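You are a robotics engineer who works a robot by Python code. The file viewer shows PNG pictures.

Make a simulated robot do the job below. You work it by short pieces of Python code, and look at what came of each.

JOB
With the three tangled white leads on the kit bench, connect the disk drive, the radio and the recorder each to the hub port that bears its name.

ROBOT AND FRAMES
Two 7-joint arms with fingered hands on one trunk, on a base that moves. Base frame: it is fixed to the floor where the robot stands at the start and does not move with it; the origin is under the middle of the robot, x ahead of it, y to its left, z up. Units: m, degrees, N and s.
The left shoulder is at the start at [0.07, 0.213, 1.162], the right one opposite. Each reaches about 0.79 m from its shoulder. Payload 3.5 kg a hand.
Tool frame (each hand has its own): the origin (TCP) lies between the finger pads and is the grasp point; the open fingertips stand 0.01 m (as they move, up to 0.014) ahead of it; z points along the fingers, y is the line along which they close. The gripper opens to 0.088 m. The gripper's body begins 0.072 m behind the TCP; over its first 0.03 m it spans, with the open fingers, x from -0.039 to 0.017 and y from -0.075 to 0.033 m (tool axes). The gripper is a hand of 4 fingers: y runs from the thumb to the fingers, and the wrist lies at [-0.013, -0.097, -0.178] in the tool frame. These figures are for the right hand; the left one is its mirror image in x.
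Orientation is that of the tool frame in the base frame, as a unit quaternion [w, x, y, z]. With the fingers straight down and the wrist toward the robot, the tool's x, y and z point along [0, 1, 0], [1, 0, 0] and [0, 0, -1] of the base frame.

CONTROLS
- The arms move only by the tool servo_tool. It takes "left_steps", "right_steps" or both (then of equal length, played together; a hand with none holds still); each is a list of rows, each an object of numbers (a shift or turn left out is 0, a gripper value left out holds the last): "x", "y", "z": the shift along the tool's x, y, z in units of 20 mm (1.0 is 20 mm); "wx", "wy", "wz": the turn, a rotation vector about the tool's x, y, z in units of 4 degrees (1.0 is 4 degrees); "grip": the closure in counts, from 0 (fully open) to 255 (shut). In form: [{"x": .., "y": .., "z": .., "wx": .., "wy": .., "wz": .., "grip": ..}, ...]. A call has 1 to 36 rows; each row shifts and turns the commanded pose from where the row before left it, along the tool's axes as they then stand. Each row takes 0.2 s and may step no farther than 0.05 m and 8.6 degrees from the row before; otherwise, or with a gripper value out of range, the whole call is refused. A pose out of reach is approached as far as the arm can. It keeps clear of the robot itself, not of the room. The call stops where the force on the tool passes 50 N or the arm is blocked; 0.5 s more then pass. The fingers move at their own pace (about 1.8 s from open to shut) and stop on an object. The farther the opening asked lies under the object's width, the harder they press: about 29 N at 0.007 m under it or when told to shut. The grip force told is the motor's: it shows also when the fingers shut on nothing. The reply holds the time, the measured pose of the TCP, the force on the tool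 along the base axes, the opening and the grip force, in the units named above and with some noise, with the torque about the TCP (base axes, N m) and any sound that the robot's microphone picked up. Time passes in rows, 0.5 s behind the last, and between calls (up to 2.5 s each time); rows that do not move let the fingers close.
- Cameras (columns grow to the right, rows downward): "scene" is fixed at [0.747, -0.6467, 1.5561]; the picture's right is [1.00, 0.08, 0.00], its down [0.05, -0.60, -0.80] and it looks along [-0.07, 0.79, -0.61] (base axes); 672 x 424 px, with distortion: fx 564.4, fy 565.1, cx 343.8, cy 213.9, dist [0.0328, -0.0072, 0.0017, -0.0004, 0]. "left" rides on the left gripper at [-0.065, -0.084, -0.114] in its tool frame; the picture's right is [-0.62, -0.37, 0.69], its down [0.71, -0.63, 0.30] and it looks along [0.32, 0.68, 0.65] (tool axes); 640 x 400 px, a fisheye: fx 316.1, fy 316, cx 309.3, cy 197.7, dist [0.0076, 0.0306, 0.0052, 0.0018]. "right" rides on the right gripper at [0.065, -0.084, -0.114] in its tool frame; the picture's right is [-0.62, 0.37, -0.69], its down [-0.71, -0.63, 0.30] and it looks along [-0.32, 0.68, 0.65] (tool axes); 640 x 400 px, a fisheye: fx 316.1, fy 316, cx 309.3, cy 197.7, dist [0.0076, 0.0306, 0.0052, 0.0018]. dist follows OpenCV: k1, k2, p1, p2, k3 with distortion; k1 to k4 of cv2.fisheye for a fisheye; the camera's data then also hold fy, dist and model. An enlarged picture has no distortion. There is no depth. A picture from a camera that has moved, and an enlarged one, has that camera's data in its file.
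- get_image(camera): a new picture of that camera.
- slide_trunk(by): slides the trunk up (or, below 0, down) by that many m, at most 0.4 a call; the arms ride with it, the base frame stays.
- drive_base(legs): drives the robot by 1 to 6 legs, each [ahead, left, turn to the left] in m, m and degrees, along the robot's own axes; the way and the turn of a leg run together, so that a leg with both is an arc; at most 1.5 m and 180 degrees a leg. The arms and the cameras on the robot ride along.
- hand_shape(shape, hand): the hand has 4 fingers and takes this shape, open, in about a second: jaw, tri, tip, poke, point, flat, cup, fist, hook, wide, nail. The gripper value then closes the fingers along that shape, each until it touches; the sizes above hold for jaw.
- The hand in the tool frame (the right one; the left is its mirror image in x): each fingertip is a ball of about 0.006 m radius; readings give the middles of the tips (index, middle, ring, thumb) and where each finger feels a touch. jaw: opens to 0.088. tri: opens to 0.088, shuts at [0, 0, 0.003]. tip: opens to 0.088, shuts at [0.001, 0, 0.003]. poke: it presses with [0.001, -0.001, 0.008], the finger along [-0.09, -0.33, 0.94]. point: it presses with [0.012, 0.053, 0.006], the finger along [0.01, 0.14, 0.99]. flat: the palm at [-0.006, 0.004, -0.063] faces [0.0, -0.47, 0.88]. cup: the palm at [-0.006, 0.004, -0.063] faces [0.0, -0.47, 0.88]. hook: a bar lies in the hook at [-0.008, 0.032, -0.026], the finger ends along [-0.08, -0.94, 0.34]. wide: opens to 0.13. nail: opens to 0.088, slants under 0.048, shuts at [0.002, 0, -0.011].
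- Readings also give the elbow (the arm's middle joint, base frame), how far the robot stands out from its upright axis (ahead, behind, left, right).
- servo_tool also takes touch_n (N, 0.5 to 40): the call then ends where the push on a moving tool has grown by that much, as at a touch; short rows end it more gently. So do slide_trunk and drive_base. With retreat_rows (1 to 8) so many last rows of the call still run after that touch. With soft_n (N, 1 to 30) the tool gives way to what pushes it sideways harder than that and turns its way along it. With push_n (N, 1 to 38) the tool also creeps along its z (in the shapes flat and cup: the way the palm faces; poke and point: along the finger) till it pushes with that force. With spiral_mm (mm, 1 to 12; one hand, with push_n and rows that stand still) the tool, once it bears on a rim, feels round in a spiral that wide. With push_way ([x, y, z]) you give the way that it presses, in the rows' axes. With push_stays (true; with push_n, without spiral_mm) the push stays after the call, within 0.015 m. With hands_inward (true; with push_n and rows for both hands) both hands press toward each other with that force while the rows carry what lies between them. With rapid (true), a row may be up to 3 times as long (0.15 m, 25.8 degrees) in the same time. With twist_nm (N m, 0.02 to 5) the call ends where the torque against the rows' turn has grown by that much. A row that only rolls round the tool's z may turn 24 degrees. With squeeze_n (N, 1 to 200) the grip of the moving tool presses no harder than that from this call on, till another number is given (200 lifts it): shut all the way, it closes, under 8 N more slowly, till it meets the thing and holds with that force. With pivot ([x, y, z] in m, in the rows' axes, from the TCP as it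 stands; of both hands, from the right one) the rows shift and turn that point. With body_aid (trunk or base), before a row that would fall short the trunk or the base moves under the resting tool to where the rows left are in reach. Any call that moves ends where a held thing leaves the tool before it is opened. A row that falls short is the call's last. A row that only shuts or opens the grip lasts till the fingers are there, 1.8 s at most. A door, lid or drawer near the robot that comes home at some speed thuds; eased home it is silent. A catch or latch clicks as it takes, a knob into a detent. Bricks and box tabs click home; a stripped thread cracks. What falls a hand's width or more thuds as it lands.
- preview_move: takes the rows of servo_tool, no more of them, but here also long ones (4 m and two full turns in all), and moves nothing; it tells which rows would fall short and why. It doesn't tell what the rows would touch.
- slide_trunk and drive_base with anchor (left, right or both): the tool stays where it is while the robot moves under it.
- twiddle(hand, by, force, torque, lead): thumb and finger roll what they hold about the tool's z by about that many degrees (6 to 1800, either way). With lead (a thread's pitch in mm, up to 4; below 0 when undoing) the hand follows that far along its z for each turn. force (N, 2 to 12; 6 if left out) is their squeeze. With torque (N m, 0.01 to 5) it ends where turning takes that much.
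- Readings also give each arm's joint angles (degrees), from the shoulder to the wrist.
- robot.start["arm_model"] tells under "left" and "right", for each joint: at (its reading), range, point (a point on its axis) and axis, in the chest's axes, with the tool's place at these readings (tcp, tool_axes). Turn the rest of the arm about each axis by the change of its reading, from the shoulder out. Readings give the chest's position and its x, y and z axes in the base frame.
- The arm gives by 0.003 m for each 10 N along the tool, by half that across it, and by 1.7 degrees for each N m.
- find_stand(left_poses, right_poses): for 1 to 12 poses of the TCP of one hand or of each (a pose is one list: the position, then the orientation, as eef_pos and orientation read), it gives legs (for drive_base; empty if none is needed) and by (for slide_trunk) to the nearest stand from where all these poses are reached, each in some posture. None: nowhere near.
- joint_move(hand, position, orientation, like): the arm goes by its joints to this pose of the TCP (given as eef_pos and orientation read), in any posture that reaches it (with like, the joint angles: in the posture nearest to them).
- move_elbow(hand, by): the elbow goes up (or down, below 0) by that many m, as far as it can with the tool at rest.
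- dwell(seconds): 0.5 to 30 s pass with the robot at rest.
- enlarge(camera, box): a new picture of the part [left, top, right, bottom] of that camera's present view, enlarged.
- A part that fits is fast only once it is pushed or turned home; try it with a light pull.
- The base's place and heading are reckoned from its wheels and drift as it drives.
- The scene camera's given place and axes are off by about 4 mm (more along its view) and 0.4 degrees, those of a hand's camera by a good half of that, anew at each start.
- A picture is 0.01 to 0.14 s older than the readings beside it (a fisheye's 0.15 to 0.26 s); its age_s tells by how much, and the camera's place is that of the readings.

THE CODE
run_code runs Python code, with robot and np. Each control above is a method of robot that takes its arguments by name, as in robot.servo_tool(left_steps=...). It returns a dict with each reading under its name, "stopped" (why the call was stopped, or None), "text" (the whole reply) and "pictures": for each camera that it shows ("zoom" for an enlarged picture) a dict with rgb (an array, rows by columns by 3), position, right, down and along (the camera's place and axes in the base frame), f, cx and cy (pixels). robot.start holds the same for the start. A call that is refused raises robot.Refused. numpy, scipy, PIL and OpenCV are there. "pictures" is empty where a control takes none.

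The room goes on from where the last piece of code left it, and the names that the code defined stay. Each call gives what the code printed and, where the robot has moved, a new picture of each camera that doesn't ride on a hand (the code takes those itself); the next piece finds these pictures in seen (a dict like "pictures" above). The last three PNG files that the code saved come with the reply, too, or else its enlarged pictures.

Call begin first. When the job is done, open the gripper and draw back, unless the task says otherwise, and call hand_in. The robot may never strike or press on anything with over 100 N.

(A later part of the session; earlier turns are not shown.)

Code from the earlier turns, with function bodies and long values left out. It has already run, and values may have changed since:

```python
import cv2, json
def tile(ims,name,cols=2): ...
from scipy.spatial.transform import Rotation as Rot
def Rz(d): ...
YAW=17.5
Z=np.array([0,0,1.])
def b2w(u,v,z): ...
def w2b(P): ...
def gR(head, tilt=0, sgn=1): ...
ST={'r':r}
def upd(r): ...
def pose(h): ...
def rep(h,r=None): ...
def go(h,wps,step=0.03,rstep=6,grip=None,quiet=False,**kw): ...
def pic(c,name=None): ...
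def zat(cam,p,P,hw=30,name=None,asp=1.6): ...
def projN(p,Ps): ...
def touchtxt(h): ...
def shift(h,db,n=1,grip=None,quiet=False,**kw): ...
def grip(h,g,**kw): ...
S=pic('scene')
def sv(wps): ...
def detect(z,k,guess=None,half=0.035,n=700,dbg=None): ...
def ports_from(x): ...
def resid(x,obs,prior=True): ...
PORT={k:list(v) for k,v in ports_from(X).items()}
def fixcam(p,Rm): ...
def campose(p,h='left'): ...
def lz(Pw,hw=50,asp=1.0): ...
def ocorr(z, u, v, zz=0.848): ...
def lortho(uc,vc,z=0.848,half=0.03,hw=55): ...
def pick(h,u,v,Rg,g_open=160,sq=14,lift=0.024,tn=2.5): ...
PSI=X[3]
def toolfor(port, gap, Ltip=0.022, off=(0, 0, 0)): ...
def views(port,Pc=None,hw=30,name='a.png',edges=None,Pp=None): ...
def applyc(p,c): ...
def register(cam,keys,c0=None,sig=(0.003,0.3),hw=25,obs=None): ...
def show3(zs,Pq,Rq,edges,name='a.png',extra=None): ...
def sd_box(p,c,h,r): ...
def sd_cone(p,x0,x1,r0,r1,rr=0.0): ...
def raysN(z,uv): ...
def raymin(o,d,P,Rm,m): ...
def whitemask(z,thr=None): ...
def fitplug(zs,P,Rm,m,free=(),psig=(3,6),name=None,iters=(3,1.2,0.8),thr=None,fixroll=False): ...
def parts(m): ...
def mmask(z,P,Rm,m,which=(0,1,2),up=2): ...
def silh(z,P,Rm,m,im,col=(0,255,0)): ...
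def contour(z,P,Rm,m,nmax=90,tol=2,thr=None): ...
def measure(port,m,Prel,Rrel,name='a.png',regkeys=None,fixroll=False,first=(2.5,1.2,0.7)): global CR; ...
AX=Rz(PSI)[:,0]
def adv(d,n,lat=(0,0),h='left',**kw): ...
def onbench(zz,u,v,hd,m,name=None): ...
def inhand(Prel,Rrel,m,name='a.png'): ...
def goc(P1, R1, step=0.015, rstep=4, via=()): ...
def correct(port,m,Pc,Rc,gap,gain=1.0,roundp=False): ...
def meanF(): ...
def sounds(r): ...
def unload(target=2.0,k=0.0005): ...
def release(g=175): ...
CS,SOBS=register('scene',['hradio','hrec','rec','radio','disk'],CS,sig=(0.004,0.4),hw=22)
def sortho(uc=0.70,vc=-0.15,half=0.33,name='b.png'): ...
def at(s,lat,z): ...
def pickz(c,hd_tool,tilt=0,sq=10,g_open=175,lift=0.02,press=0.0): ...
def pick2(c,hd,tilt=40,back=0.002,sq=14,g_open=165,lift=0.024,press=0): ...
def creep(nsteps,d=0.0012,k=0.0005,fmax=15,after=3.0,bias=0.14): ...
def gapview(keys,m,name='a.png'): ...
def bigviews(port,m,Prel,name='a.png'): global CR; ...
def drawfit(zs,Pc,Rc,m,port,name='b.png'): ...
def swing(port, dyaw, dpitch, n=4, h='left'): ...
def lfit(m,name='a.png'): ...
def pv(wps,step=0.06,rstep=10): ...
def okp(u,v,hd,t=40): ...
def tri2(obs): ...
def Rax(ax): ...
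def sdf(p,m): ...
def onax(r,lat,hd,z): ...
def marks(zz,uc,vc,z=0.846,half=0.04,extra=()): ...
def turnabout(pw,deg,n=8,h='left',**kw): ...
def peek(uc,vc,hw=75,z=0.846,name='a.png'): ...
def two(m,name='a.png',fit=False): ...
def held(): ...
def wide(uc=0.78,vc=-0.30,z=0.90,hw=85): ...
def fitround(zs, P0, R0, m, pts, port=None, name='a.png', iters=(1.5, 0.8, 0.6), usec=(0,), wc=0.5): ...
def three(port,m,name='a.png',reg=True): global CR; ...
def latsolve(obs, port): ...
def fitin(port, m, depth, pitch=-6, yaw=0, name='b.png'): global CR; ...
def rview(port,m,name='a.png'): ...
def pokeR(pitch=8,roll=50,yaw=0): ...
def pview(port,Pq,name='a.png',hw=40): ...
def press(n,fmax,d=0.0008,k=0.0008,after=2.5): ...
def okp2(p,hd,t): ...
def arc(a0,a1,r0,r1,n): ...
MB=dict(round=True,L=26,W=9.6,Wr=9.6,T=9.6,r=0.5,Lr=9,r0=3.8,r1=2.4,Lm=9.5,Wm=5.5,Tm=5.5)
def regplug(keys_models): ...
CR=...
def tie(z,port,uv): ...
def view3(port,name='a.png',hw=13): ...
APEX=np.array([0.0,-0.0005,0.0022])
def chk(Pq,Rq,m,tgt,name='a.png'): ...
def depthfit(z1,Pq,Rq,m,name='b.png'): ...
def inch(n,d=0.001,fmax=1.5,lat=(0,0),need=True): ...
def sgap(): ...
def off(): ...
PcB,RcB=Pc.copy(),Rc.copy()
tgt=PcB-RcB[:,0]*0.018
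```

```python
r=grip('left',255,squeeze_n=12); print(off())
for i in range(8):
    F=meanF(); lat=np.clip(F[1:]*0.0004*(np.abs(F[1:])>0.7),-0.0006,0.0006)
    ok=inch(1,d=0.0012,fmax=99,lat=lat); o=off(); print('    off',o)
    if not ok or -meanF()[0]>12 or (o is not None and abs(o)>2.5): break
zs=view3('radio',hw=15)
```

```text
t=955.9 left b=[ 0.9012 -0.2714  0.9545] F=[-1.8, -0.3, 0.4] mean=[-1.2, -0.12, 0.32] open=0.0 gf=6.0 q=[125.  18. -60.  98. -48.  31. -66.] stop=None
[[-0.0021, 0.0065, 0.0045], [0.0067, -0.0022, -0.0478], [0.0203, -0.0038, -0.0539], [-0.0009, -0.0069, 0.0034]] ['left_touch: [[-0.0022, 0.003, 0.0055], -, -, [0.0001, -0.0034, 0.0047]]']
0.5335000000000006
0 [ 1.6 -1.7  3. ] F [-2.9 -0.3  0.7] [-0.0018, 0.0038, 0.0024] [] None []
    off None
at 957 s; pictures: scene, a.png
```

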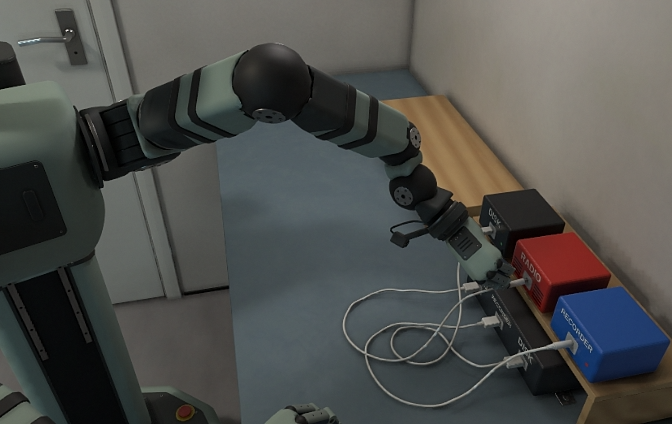

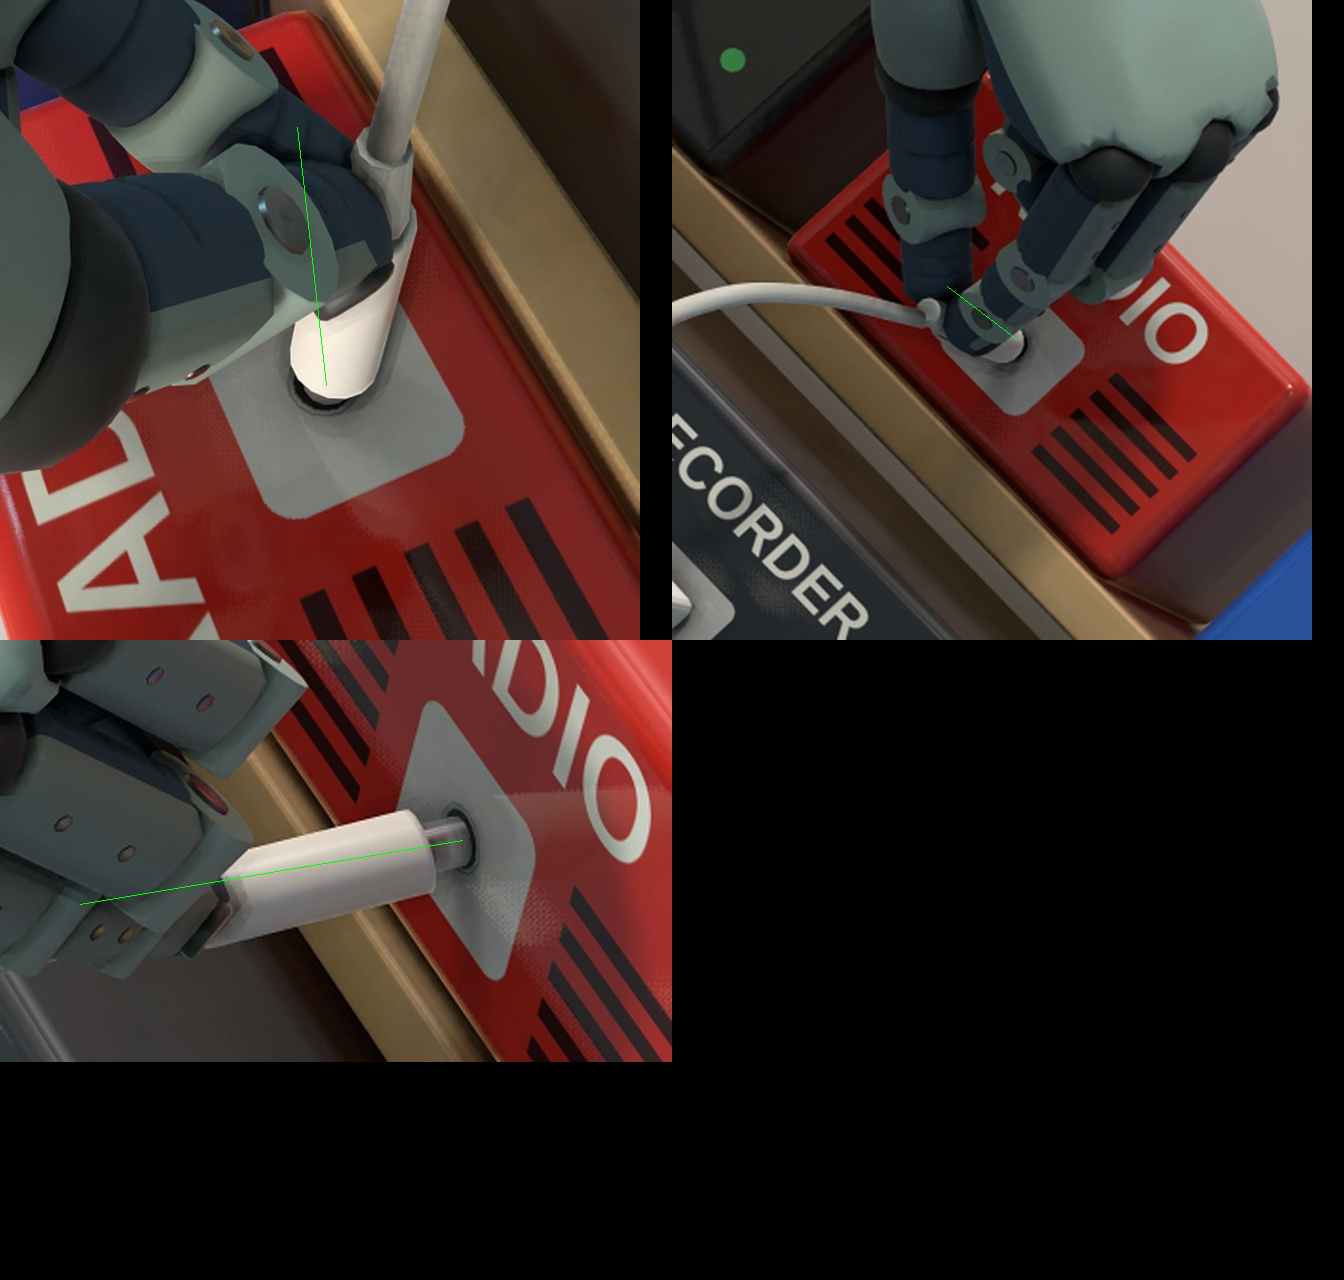

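```python
inch(1,d=-0.002,fmax=99,lat=(0,0.002),need=False)
inch(1,d=-0.001,fmax=99,lat=(0,0.002),need=False)
r=grip('left',205,squeeze_n=3)
zs=view3('radio',hw=15)
print(MB,APEX)
```

```text
0 [ 0.2 -1.4  3.3] F [-0.  -0.7  1.9] [-0.0006, 0.0025, 0.0035] [] None []
0 [-0.9 -1.9  4.4] F [ 0.3 -1.   0.2] [-0.0022, 0.0023, 0.0027] [] stopped in row 4 (left hand): the held thing left the tool; the commanded pose is now the measured one []
t=961.5 left b=[ 0.9    -0.2717  0.9579] F=[0.7, -0.9, -0.2] mean=[0.03, -0.22, 0.09] open=0.0178 gf=0.1 q=[125.  18. -60.  99. -48.  31. -66.] stop=None
[[0.0003, 0.0157, 0.0027], [0.007, -0.0034, -0.0404], [0.0214, -0.0065, -0.0458], [-0.0005, -0.0156, 0.0023]] []
{'round': True, 'L': 26, 'W': 9.6, 'Wr': 9.6, 'T': 9.6, 'r': 0.5, 'Lr': 9, 'r0': 3.8, 'r1': 2.4, 'Lm': 9.5, 'Wm': 5.5, 'Tm': 5.5} [ 0.     -0.0005  0.0022]
at 962 s; pictures: scene, a.png
```

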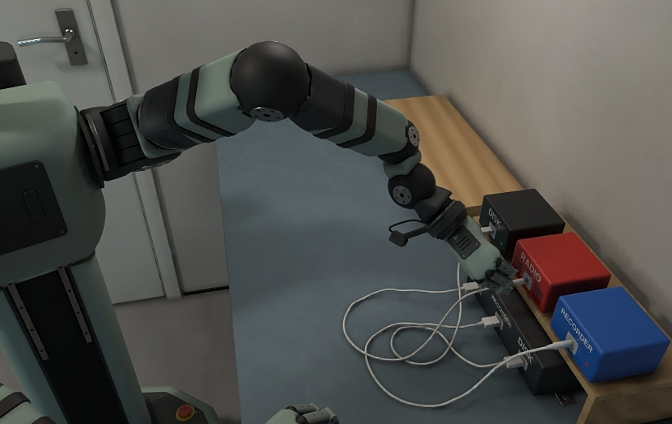

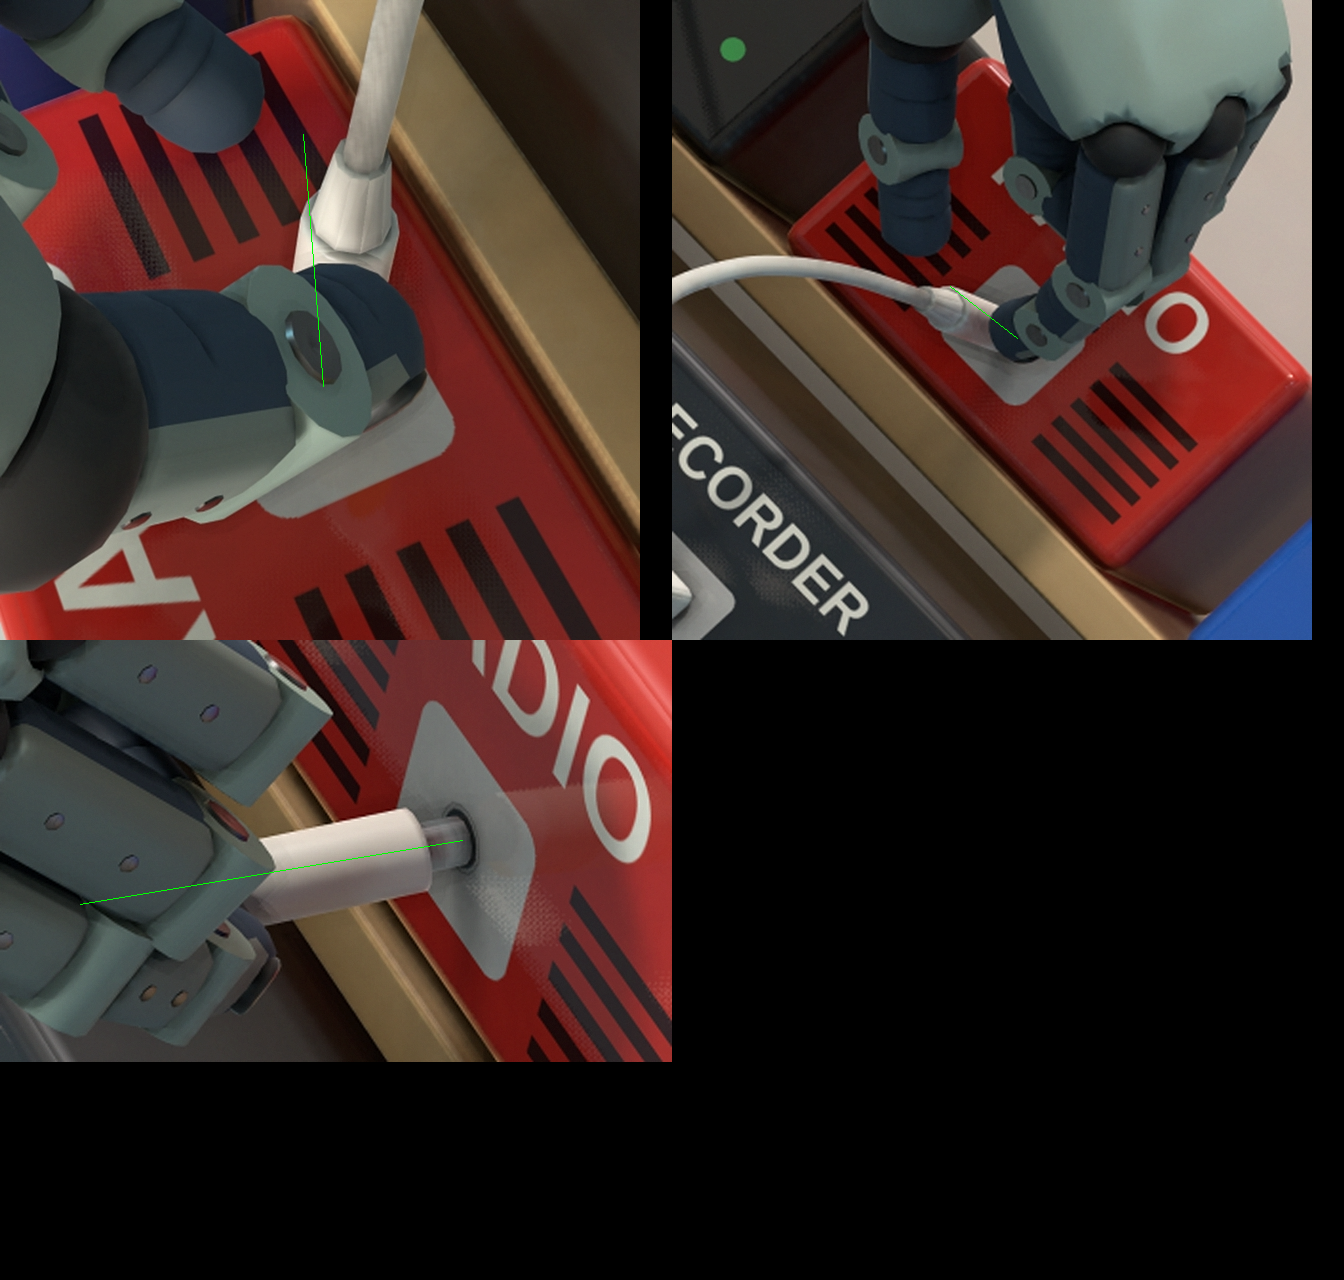

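```python
print(ST['r']['right_fingertips'])
P,Rm=pose('left'); print(w2b(P), np.round(Rz(YAW).T@Rm,3))
print(w2b(PcB), np.round(Rz(YAW).T@RcB[:,0],3), w2b(tgt))
```

```text
[[0.0076, 0.0086, 0.0032], [-0.0072, 0.008, 0.0027], [-0.0212, -0.007, -0.0475], [0.0, -0.0095, 0.0026]]
[ 0.9    -0.2717  0.9579] [[ 0.665  0.01   0.746]
 [ 0.009 -1.     0.006]
 [ 0.746  0.003 -0.666]]
[ 0.9221 -0.2687  0.9516] [ 0.997 -0.038  0.065] [ 0.9042 -0.268   0.9504]
at 962 s; pictures: none, as the robot has not moved
```

```python
shift('left',(-0.012,0,0.03),n=4,touch_n=4)
r=upd(robot.hand_shape(shape='tri',hand='left')); print(r['left_fingertips'],r['stopped'],sounds(r))
r=grip('left',195,squeeze_n=4)
A=b2w(*PORT['radio']); ax=Rz(YAW+PSI)@Rot.from_euler('y',-5,degrees=True).as_matrix()
Pq=A-ax[:,0]*(0.005+0.013)
zs,P,Rm=chk(Pq,ax,MB,Pq)
```

```text
t=963.2 left b=[ 0.8877 -0.2706  0.9877] F=[-0.3, 0.1, 0.4] mean=None open=0.0178 gf=0.1 q=[130.  14. -63. 102. -50.  28. -66.] stop=None
[[-0.0049, 0.0478, 0.003], [0.0086, 0.0439, 0.0043], [0.0214, -0.0065, -0.0458], [0.0005, -0.05, 0.0017]] None []
t=966.5 left b=[ 0.8881 -0.2705  0.9874] F=[0.2, -0.9, -0.7] mean=[0.03, 0.06, -0.2] open=0.0209 gf=0.1 q=[130.  14. -63. 102. -50.  28. -66.] stop=None
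[[-0.007, 0.0158, 0.0028], [0.0074, 0.016, 0.0028], [0.0214, -0.0065, -0.0458], [0.0, -0.0156, 0.002]] []
target in tool [-4.4 -1.4 48.3]
at 966 s; pictures: scene, a.png
```

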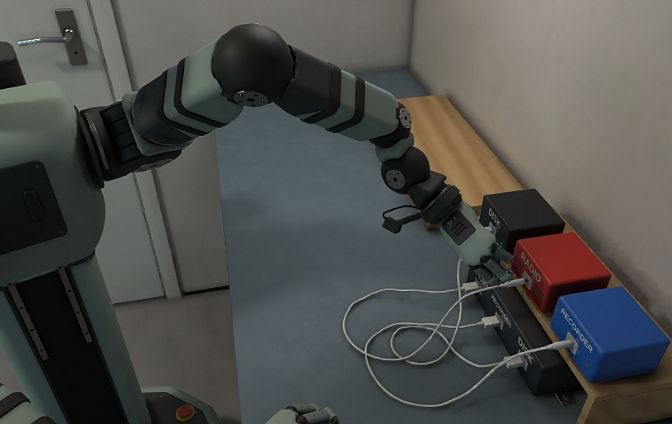

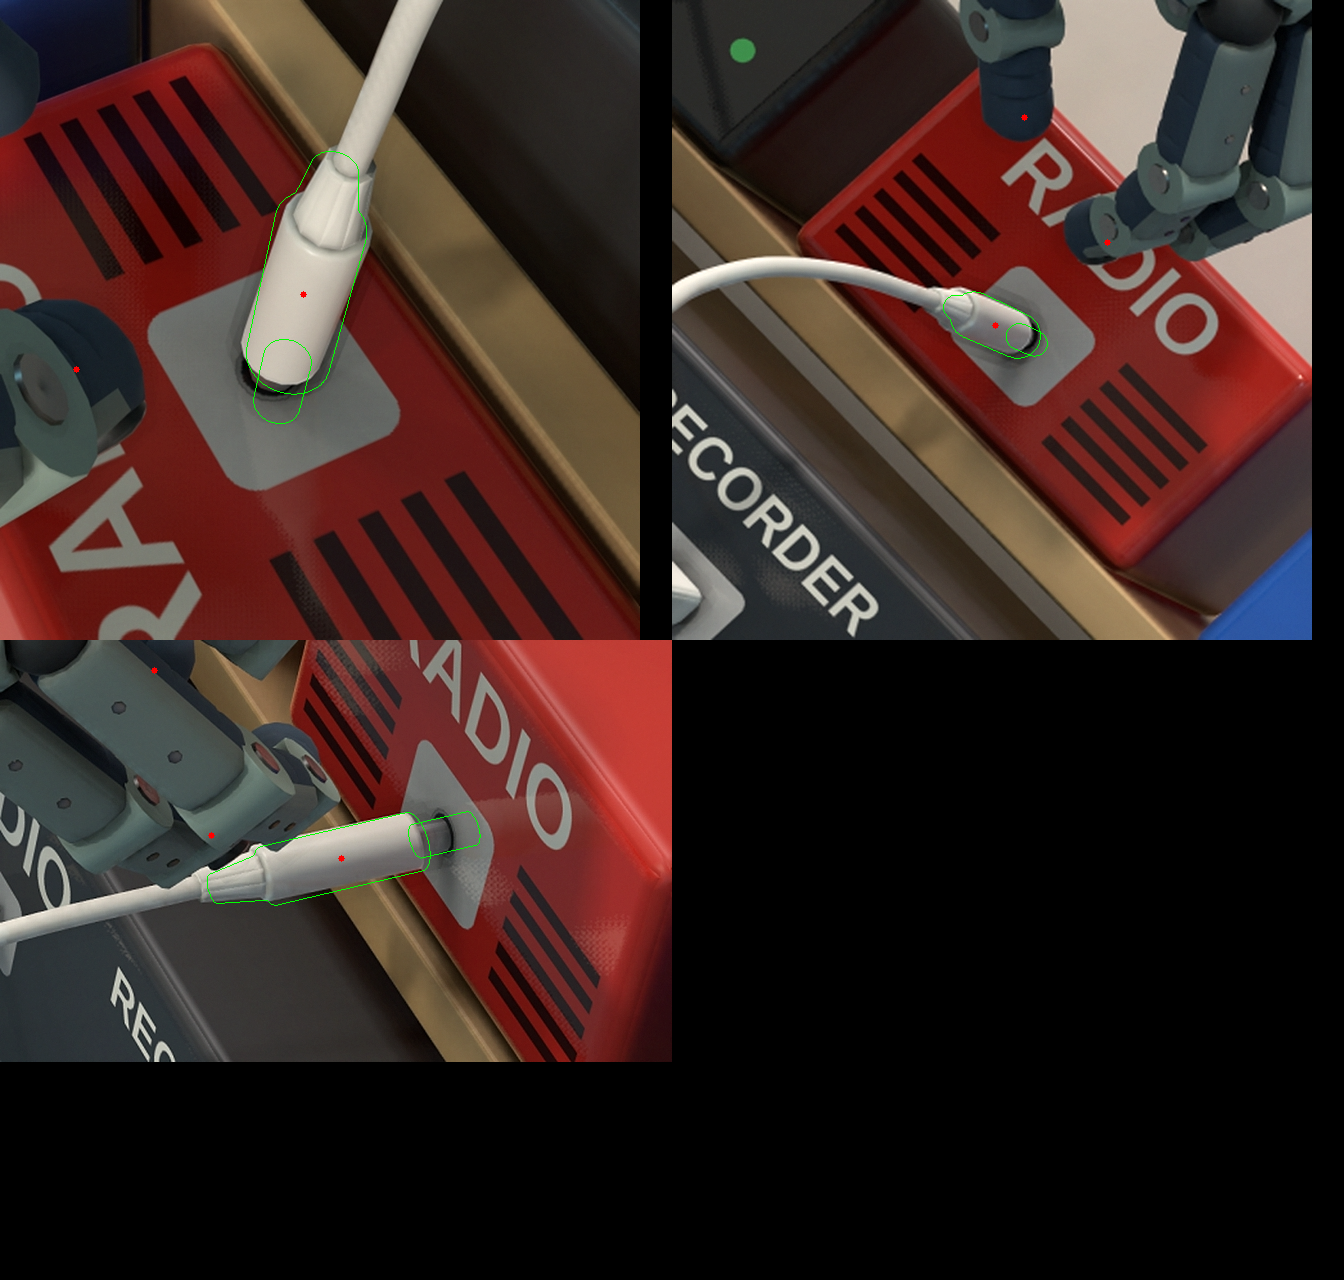

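```python
PcB,RcB,_=fitplug([zs[0],zs[2]],Pq,ax,MB,iters=(2,1,0.6),psig=(1.5,4),fixroll=True,name='b.png')
print(np.round(Rz(YAW+PSI).T@(PcB-A)*1000,1))
tgt=PcB-RcB[:,0]*0.005     # groove middle on the body, 8 mm before the shoulder
print('tgt-port',np.round(Rz(YAW+PSI).T@(tgt-A)*1000,1))
TRI=np.array([0.0,0.0003,0.0028])
Rg=gR(PSI,48)
Pg=tgt-Rg@TRI
print(w2b(Pg))
r=go('left',[(Pg+Z*0.016-b2w(*AX)*0.004,Rg)],step=0.006,touch_n=3)
zs,P,Rm=chk(PcB,RcB,MB,tgt)
```

```text
plug [ 0.9203 -0.2704  0.9524] yaw,pitch(down+),roll [-1.8 -6.5  0.3] {}
[-19.    0.1  -1.4]
tgt-port [-24.    0.4  -2. ]
[ 0.9133 -0.27    0.9537]
t=968.0 left b=[ 0.9094 -0.273   0.9708] F=[0.4, -0.6, -0.6] mean=None open=0.0211 gf=0.0 q=[126.  18. -61.  97. -48.  28. -64.] stop=None
   err mm [ 0.1 -2.9  1.1] deg 0.35
target in tool [-8.5 -1.3 16.5]
at 968 s; pictures: scene, b.png, a.png
```

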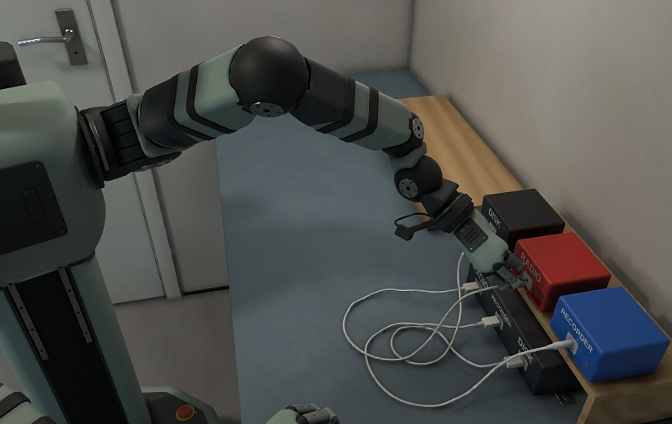

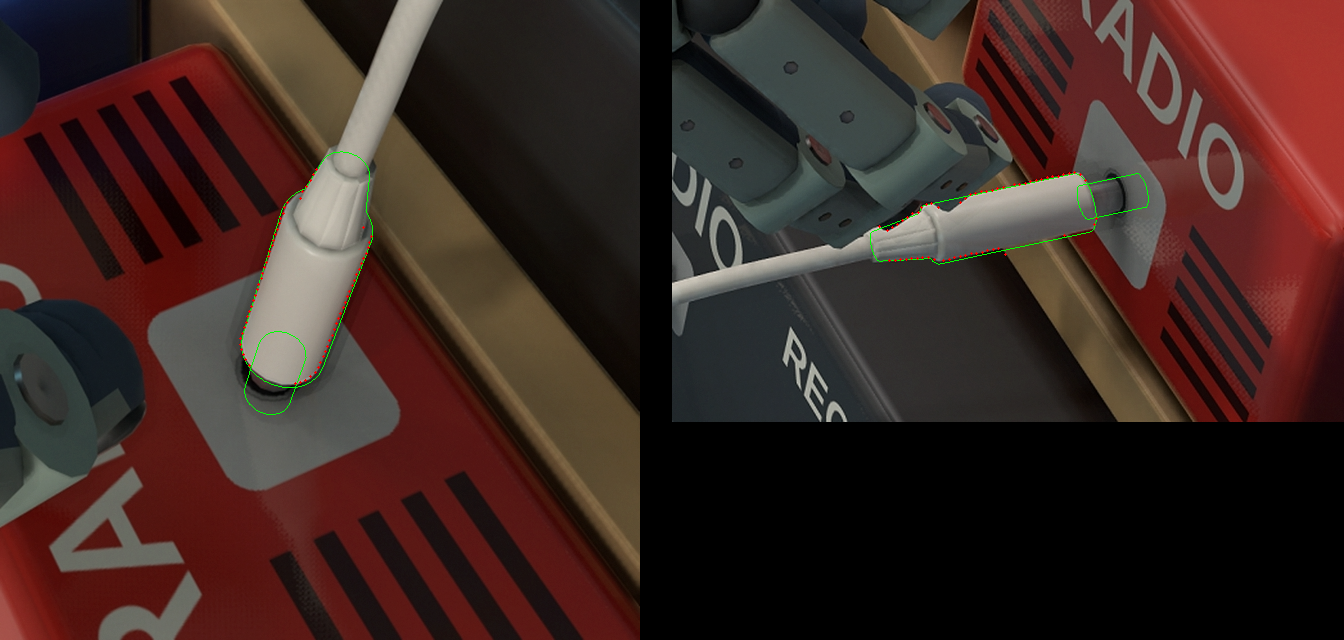

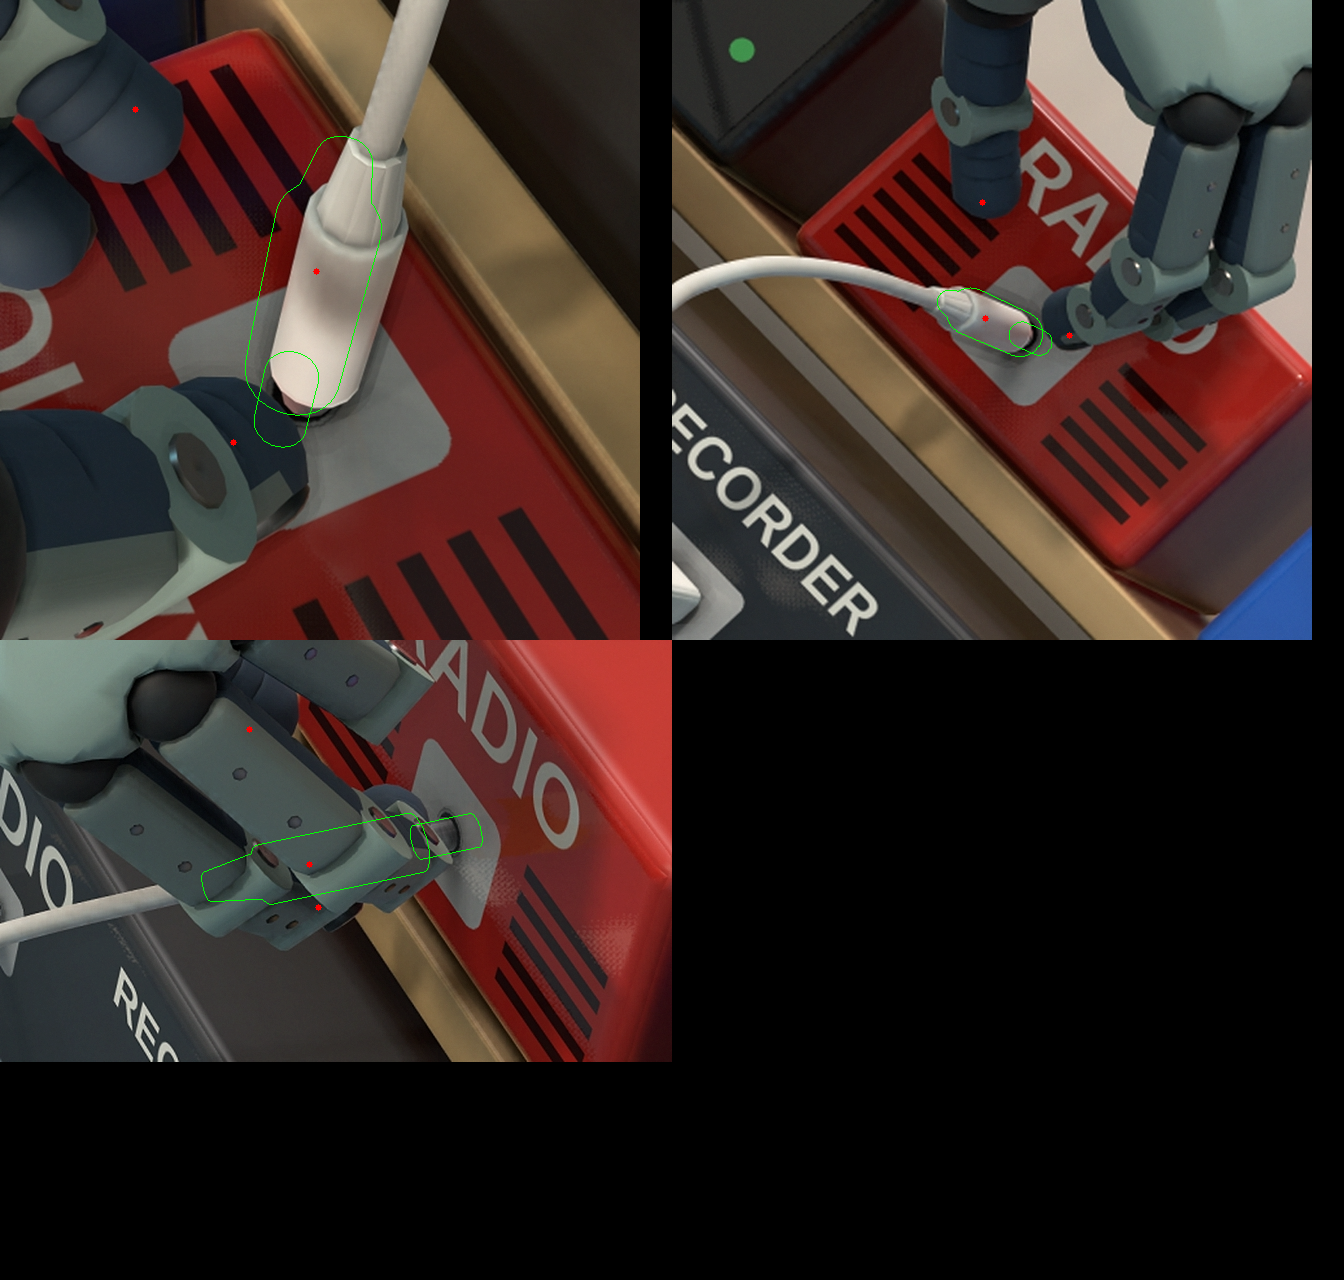

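```python
r=upd(robot.servo_tool(left_steps=[{},{},{}])); rep('left')
def relfit(name='b.png'):
    z1=lz(PcB,55); P,Rm=z1['tool']
    Pc,Rc,_=fitplug([z1],PcB,RcB,MB,iters=(2.5,1,0.6),psig=(2,1.5),fixroll=True,name=name)
    t=Pc-Rc[:,0]*0.005
    e=Rz(YAW+PSI).T@(t-(P+Rm@TRI))*1000
    print('target minus groove (along,left,up) mm',np.round(e,1),' tcp',w2b(P)); return e,z1,Pc,Rc
e,z1,Pc,Rc=relfit()
zs,P,Rm=chk(PcB,RcB,MB,tgt)
```

```text
t=968.7 left b=[ 0.909  -0.2732  0.9712] F=[0.0, -1.0, 0.5] mean=[-0.2, 0.01, -0.16] open=0.0211 gf=0.0 q=[126.  18. -61.  97. -48.  28. -64.] stop=None
plug [ 0.9222 -0.2716  0.9504] yaw,pitch(down+),roll [-2.  -6.8  0.3] {}
target minus groove (along,left,up) mm [  6.6   0.6 -17.8]  tcp [ 0.9085 -0.2718  0.9695]
target in tool [-8.6 -1.5 16.9]
at 969 s; pictures: scene, b.png, a.png
```

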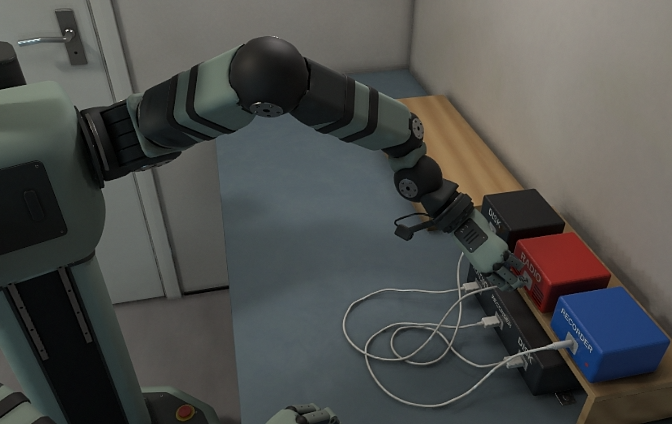

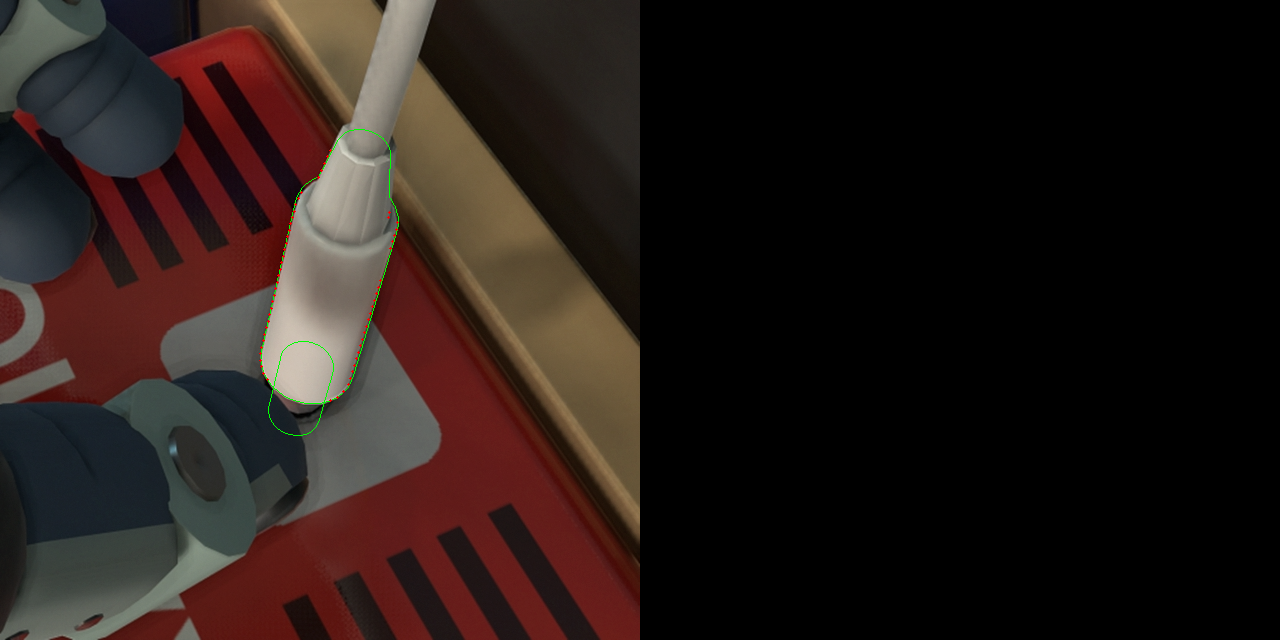

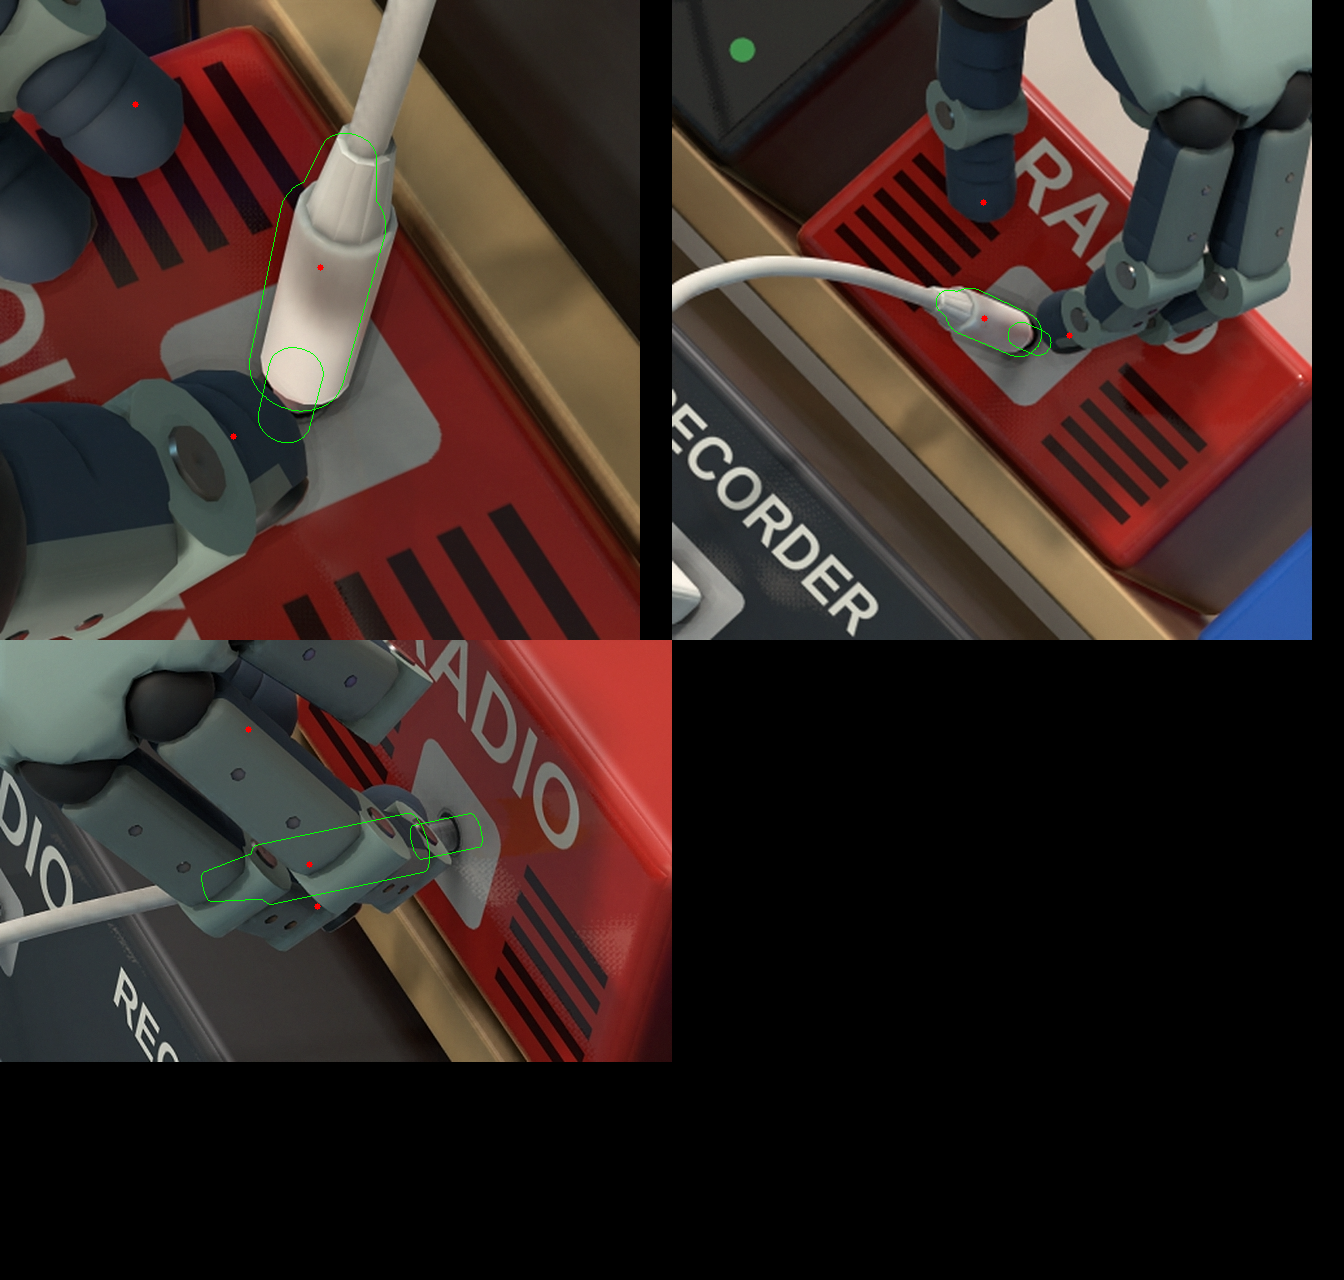

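```python
r=shift('left',AX*0.0045+np.array([0,0.001,-0.0165]),n=6,touch_n=2.5); print(touchtxt('left'),sounds(r))
r=upd(robot.servo_tool(left_steps=[{},{},{}])); rep('left')
e,z1,Pc,Rc=relfit()
zs,P,Rm=chk(PcB,RcB,MB,tgt)
```

```text
t=970.3 left b=[ 0.9134 -0.269   0.9535] F=[0.7, 0.4, -0.2] mean=None open=0.0211 gf=0.1 q=[124.  20. -60.  95. -47.  30. -64.] stop=None
[] []
t=971.0 left b=[ 0.9133 -0.269   0.9536] F=[-0.2, -0.6, -0.1] mean=[-0.08, -0.12, 0.21] open=0.0211 gf=0.0 q=[124.  20. -60.  95. -47.  30. -64.] stop=None
plug [ 0.9204 -0.2691  0.9505] yaw,pitch(down+),roll [-1.4 -7.3  0.2] {}
target minus groove (along,left,up) mm [-1.3  0.3 -1.8]  tcp [ 0.9146 -0.2691  0.9535]
target in tool [-0.8  1.2  1.6]
at 971 s; pictures: scene, b.png, a.png
```

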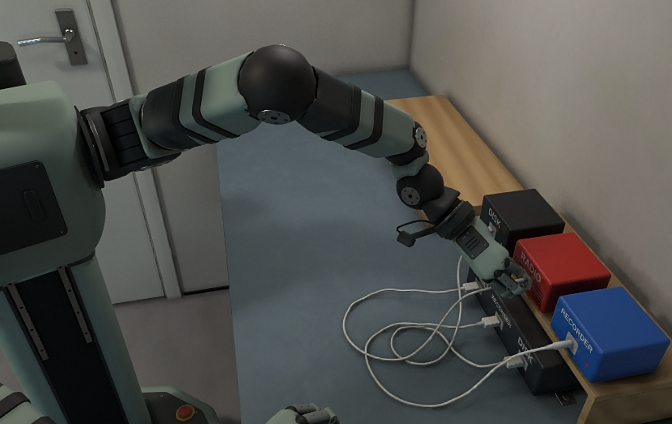

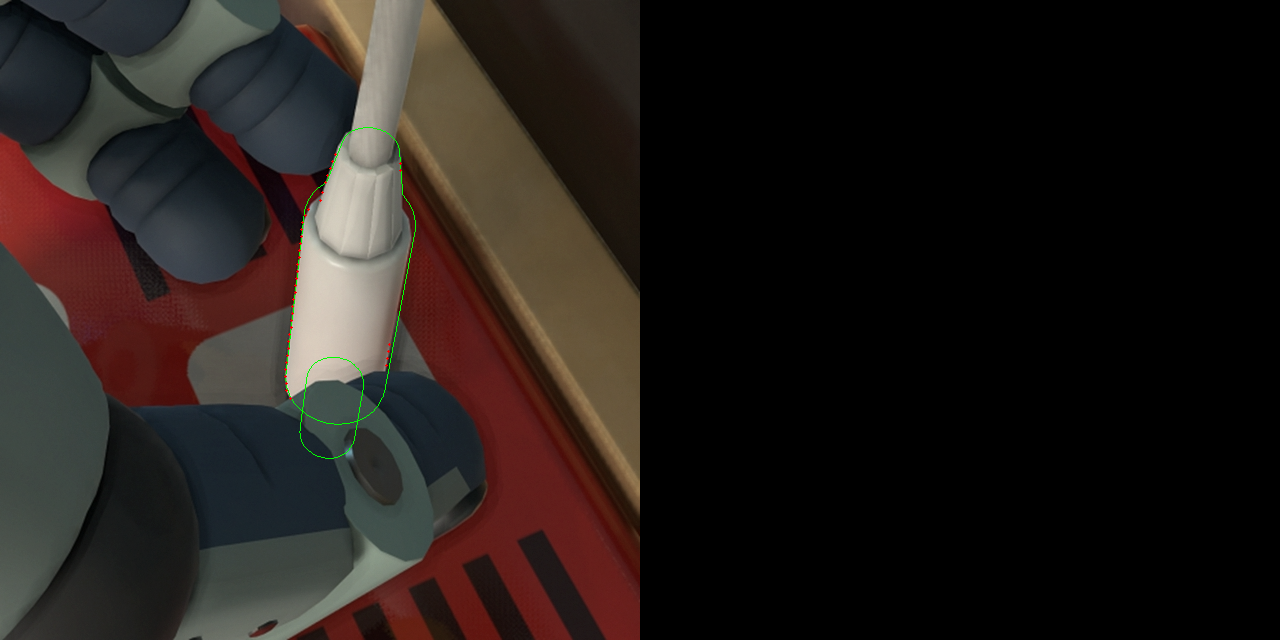

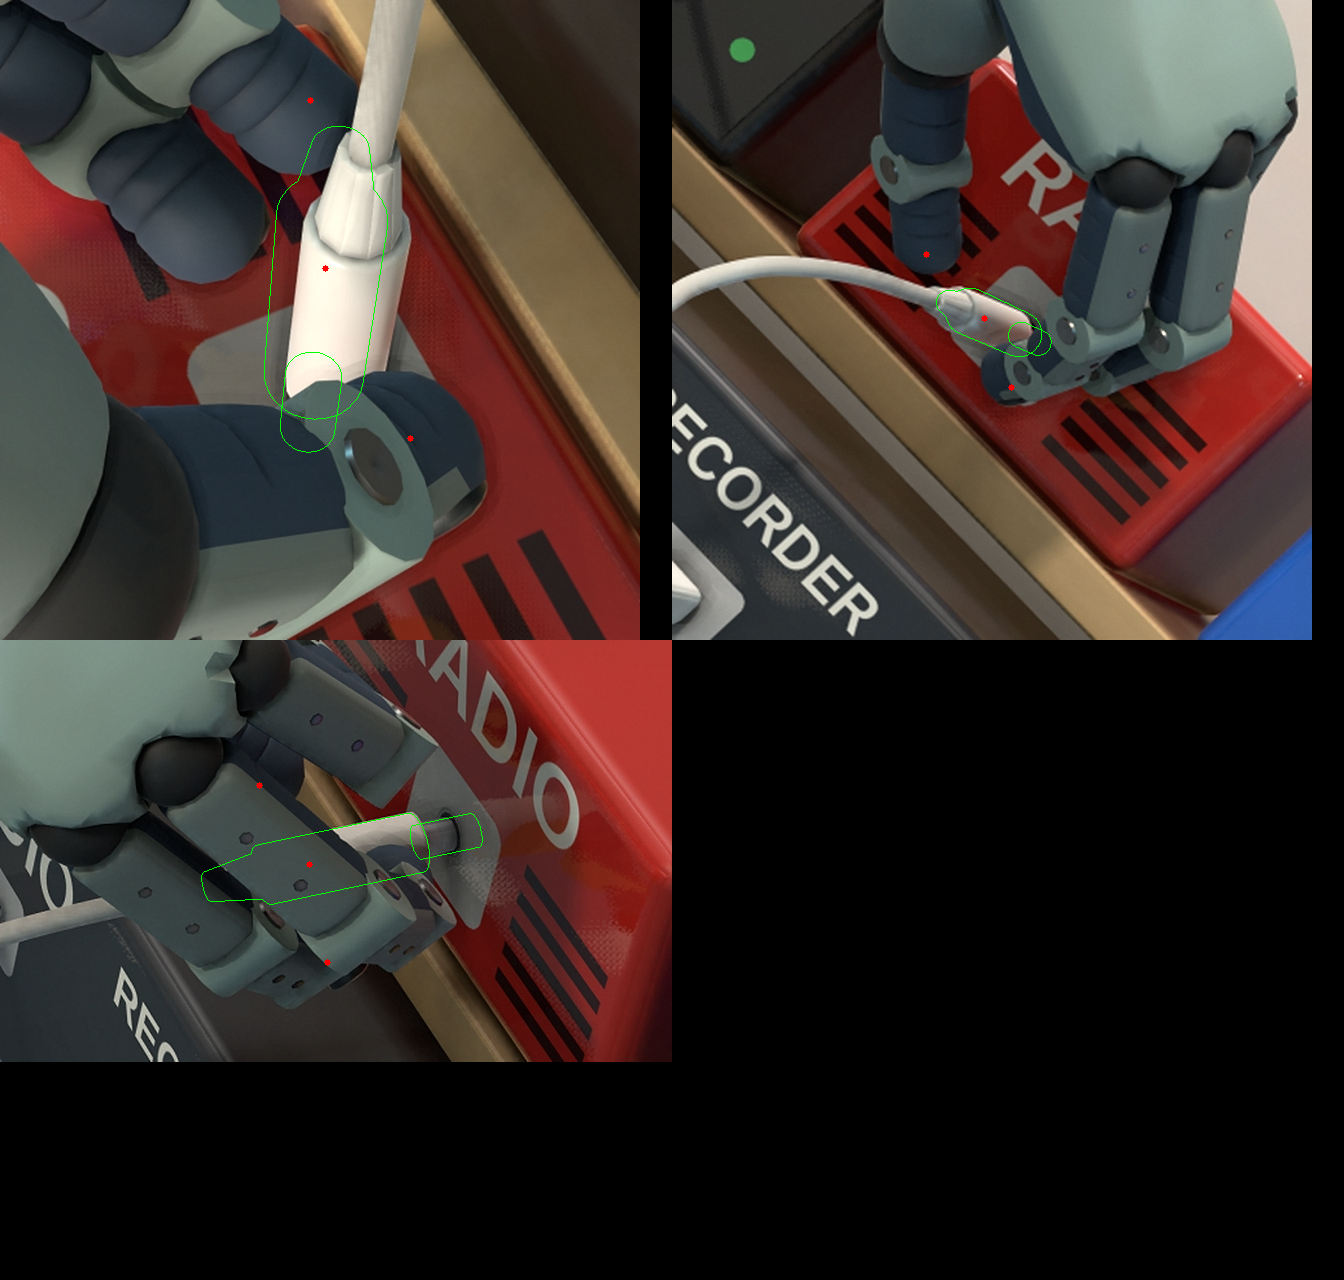

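```python
r=shift('left',AX*-0.0005+np.array([0,-0.0018,-0.0022]),n=2,touch_n=2.5); print(touchtxt('left'),sounds(r))
r=upd(robot.servo_tool(left_steps=[{},{},{}])); rep('left')
def triview(name='a.png',d=np.zeros(3)):
    z1=lz(PcB,55); P,Rm=z1['tool']
    z2=applyc(zat('right',applyc(pic('right'),CR),tgt,9,asp=1.0),CR); z3=applyc(zat('scene',applyc(S,CS),PcB,22),CS)
    ims=[]
    for k,z in enumerate((z1,z2,z3)):
        dd=b2w(*d)/1000
        im=silh(z,PcB-(dd if k==0 else 0),RcB,MB,np.clip(z['rgb']*1.4,0,255).astype(np.uint8))
        for i in (0,1,3):
            T=P+Rm@np.array(ST['r']['left_fingertips'][i])+(dd if k else 0); q=projN(z,T[None])[0]
            cv2.circle(im,(int(q[0]),int(q[1])),int(z['f']*0.006/np.linalg.norm(T-z['position'])),(255,0,0),1)
        ims.append(im)
    tile(ims,name); print('target minus groove by readings',np.round(Rz(YAW+PSI).T@(tgt-(P+Rm@TRI))*1000-d,1)); return [z1,z2,z3],P,Rm
e,z1,Pc,Rc=relfit()
zs,P,Rm=triview()
```

```text
t=971.7 left b=[ 0.9127 -0.2727  0.9528] F=[-0.1, -0.8, -0.5] mean=None open=0.0211 gf=0.1 q=[124.  20. -60.  95. -47.  30. -64.] stop=None
[] []
t=972.4 left b=[ 0.9122 -0.273   0.9524] F=[0.2, -0.4, 0.3] mean=[0.09, -0.14, -0.18] open=0.0211 gf=0.0 q=[124.  20. -60.  95. -47.  30. -64.] stop=None
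plug [ 0.92   -0.2715  0.9519] yaw,pitch(down+),roll [-2.  -7.   0.3] {}
target minus groove (along,left,up) mm [1.4 1.5 0.8]  tcp [ 0.9116 -0.2726  0.9524]
target minus groove by readings [1.7 2.6 1.3]
at 972 s; pictures: scene, b.png, a.png
```

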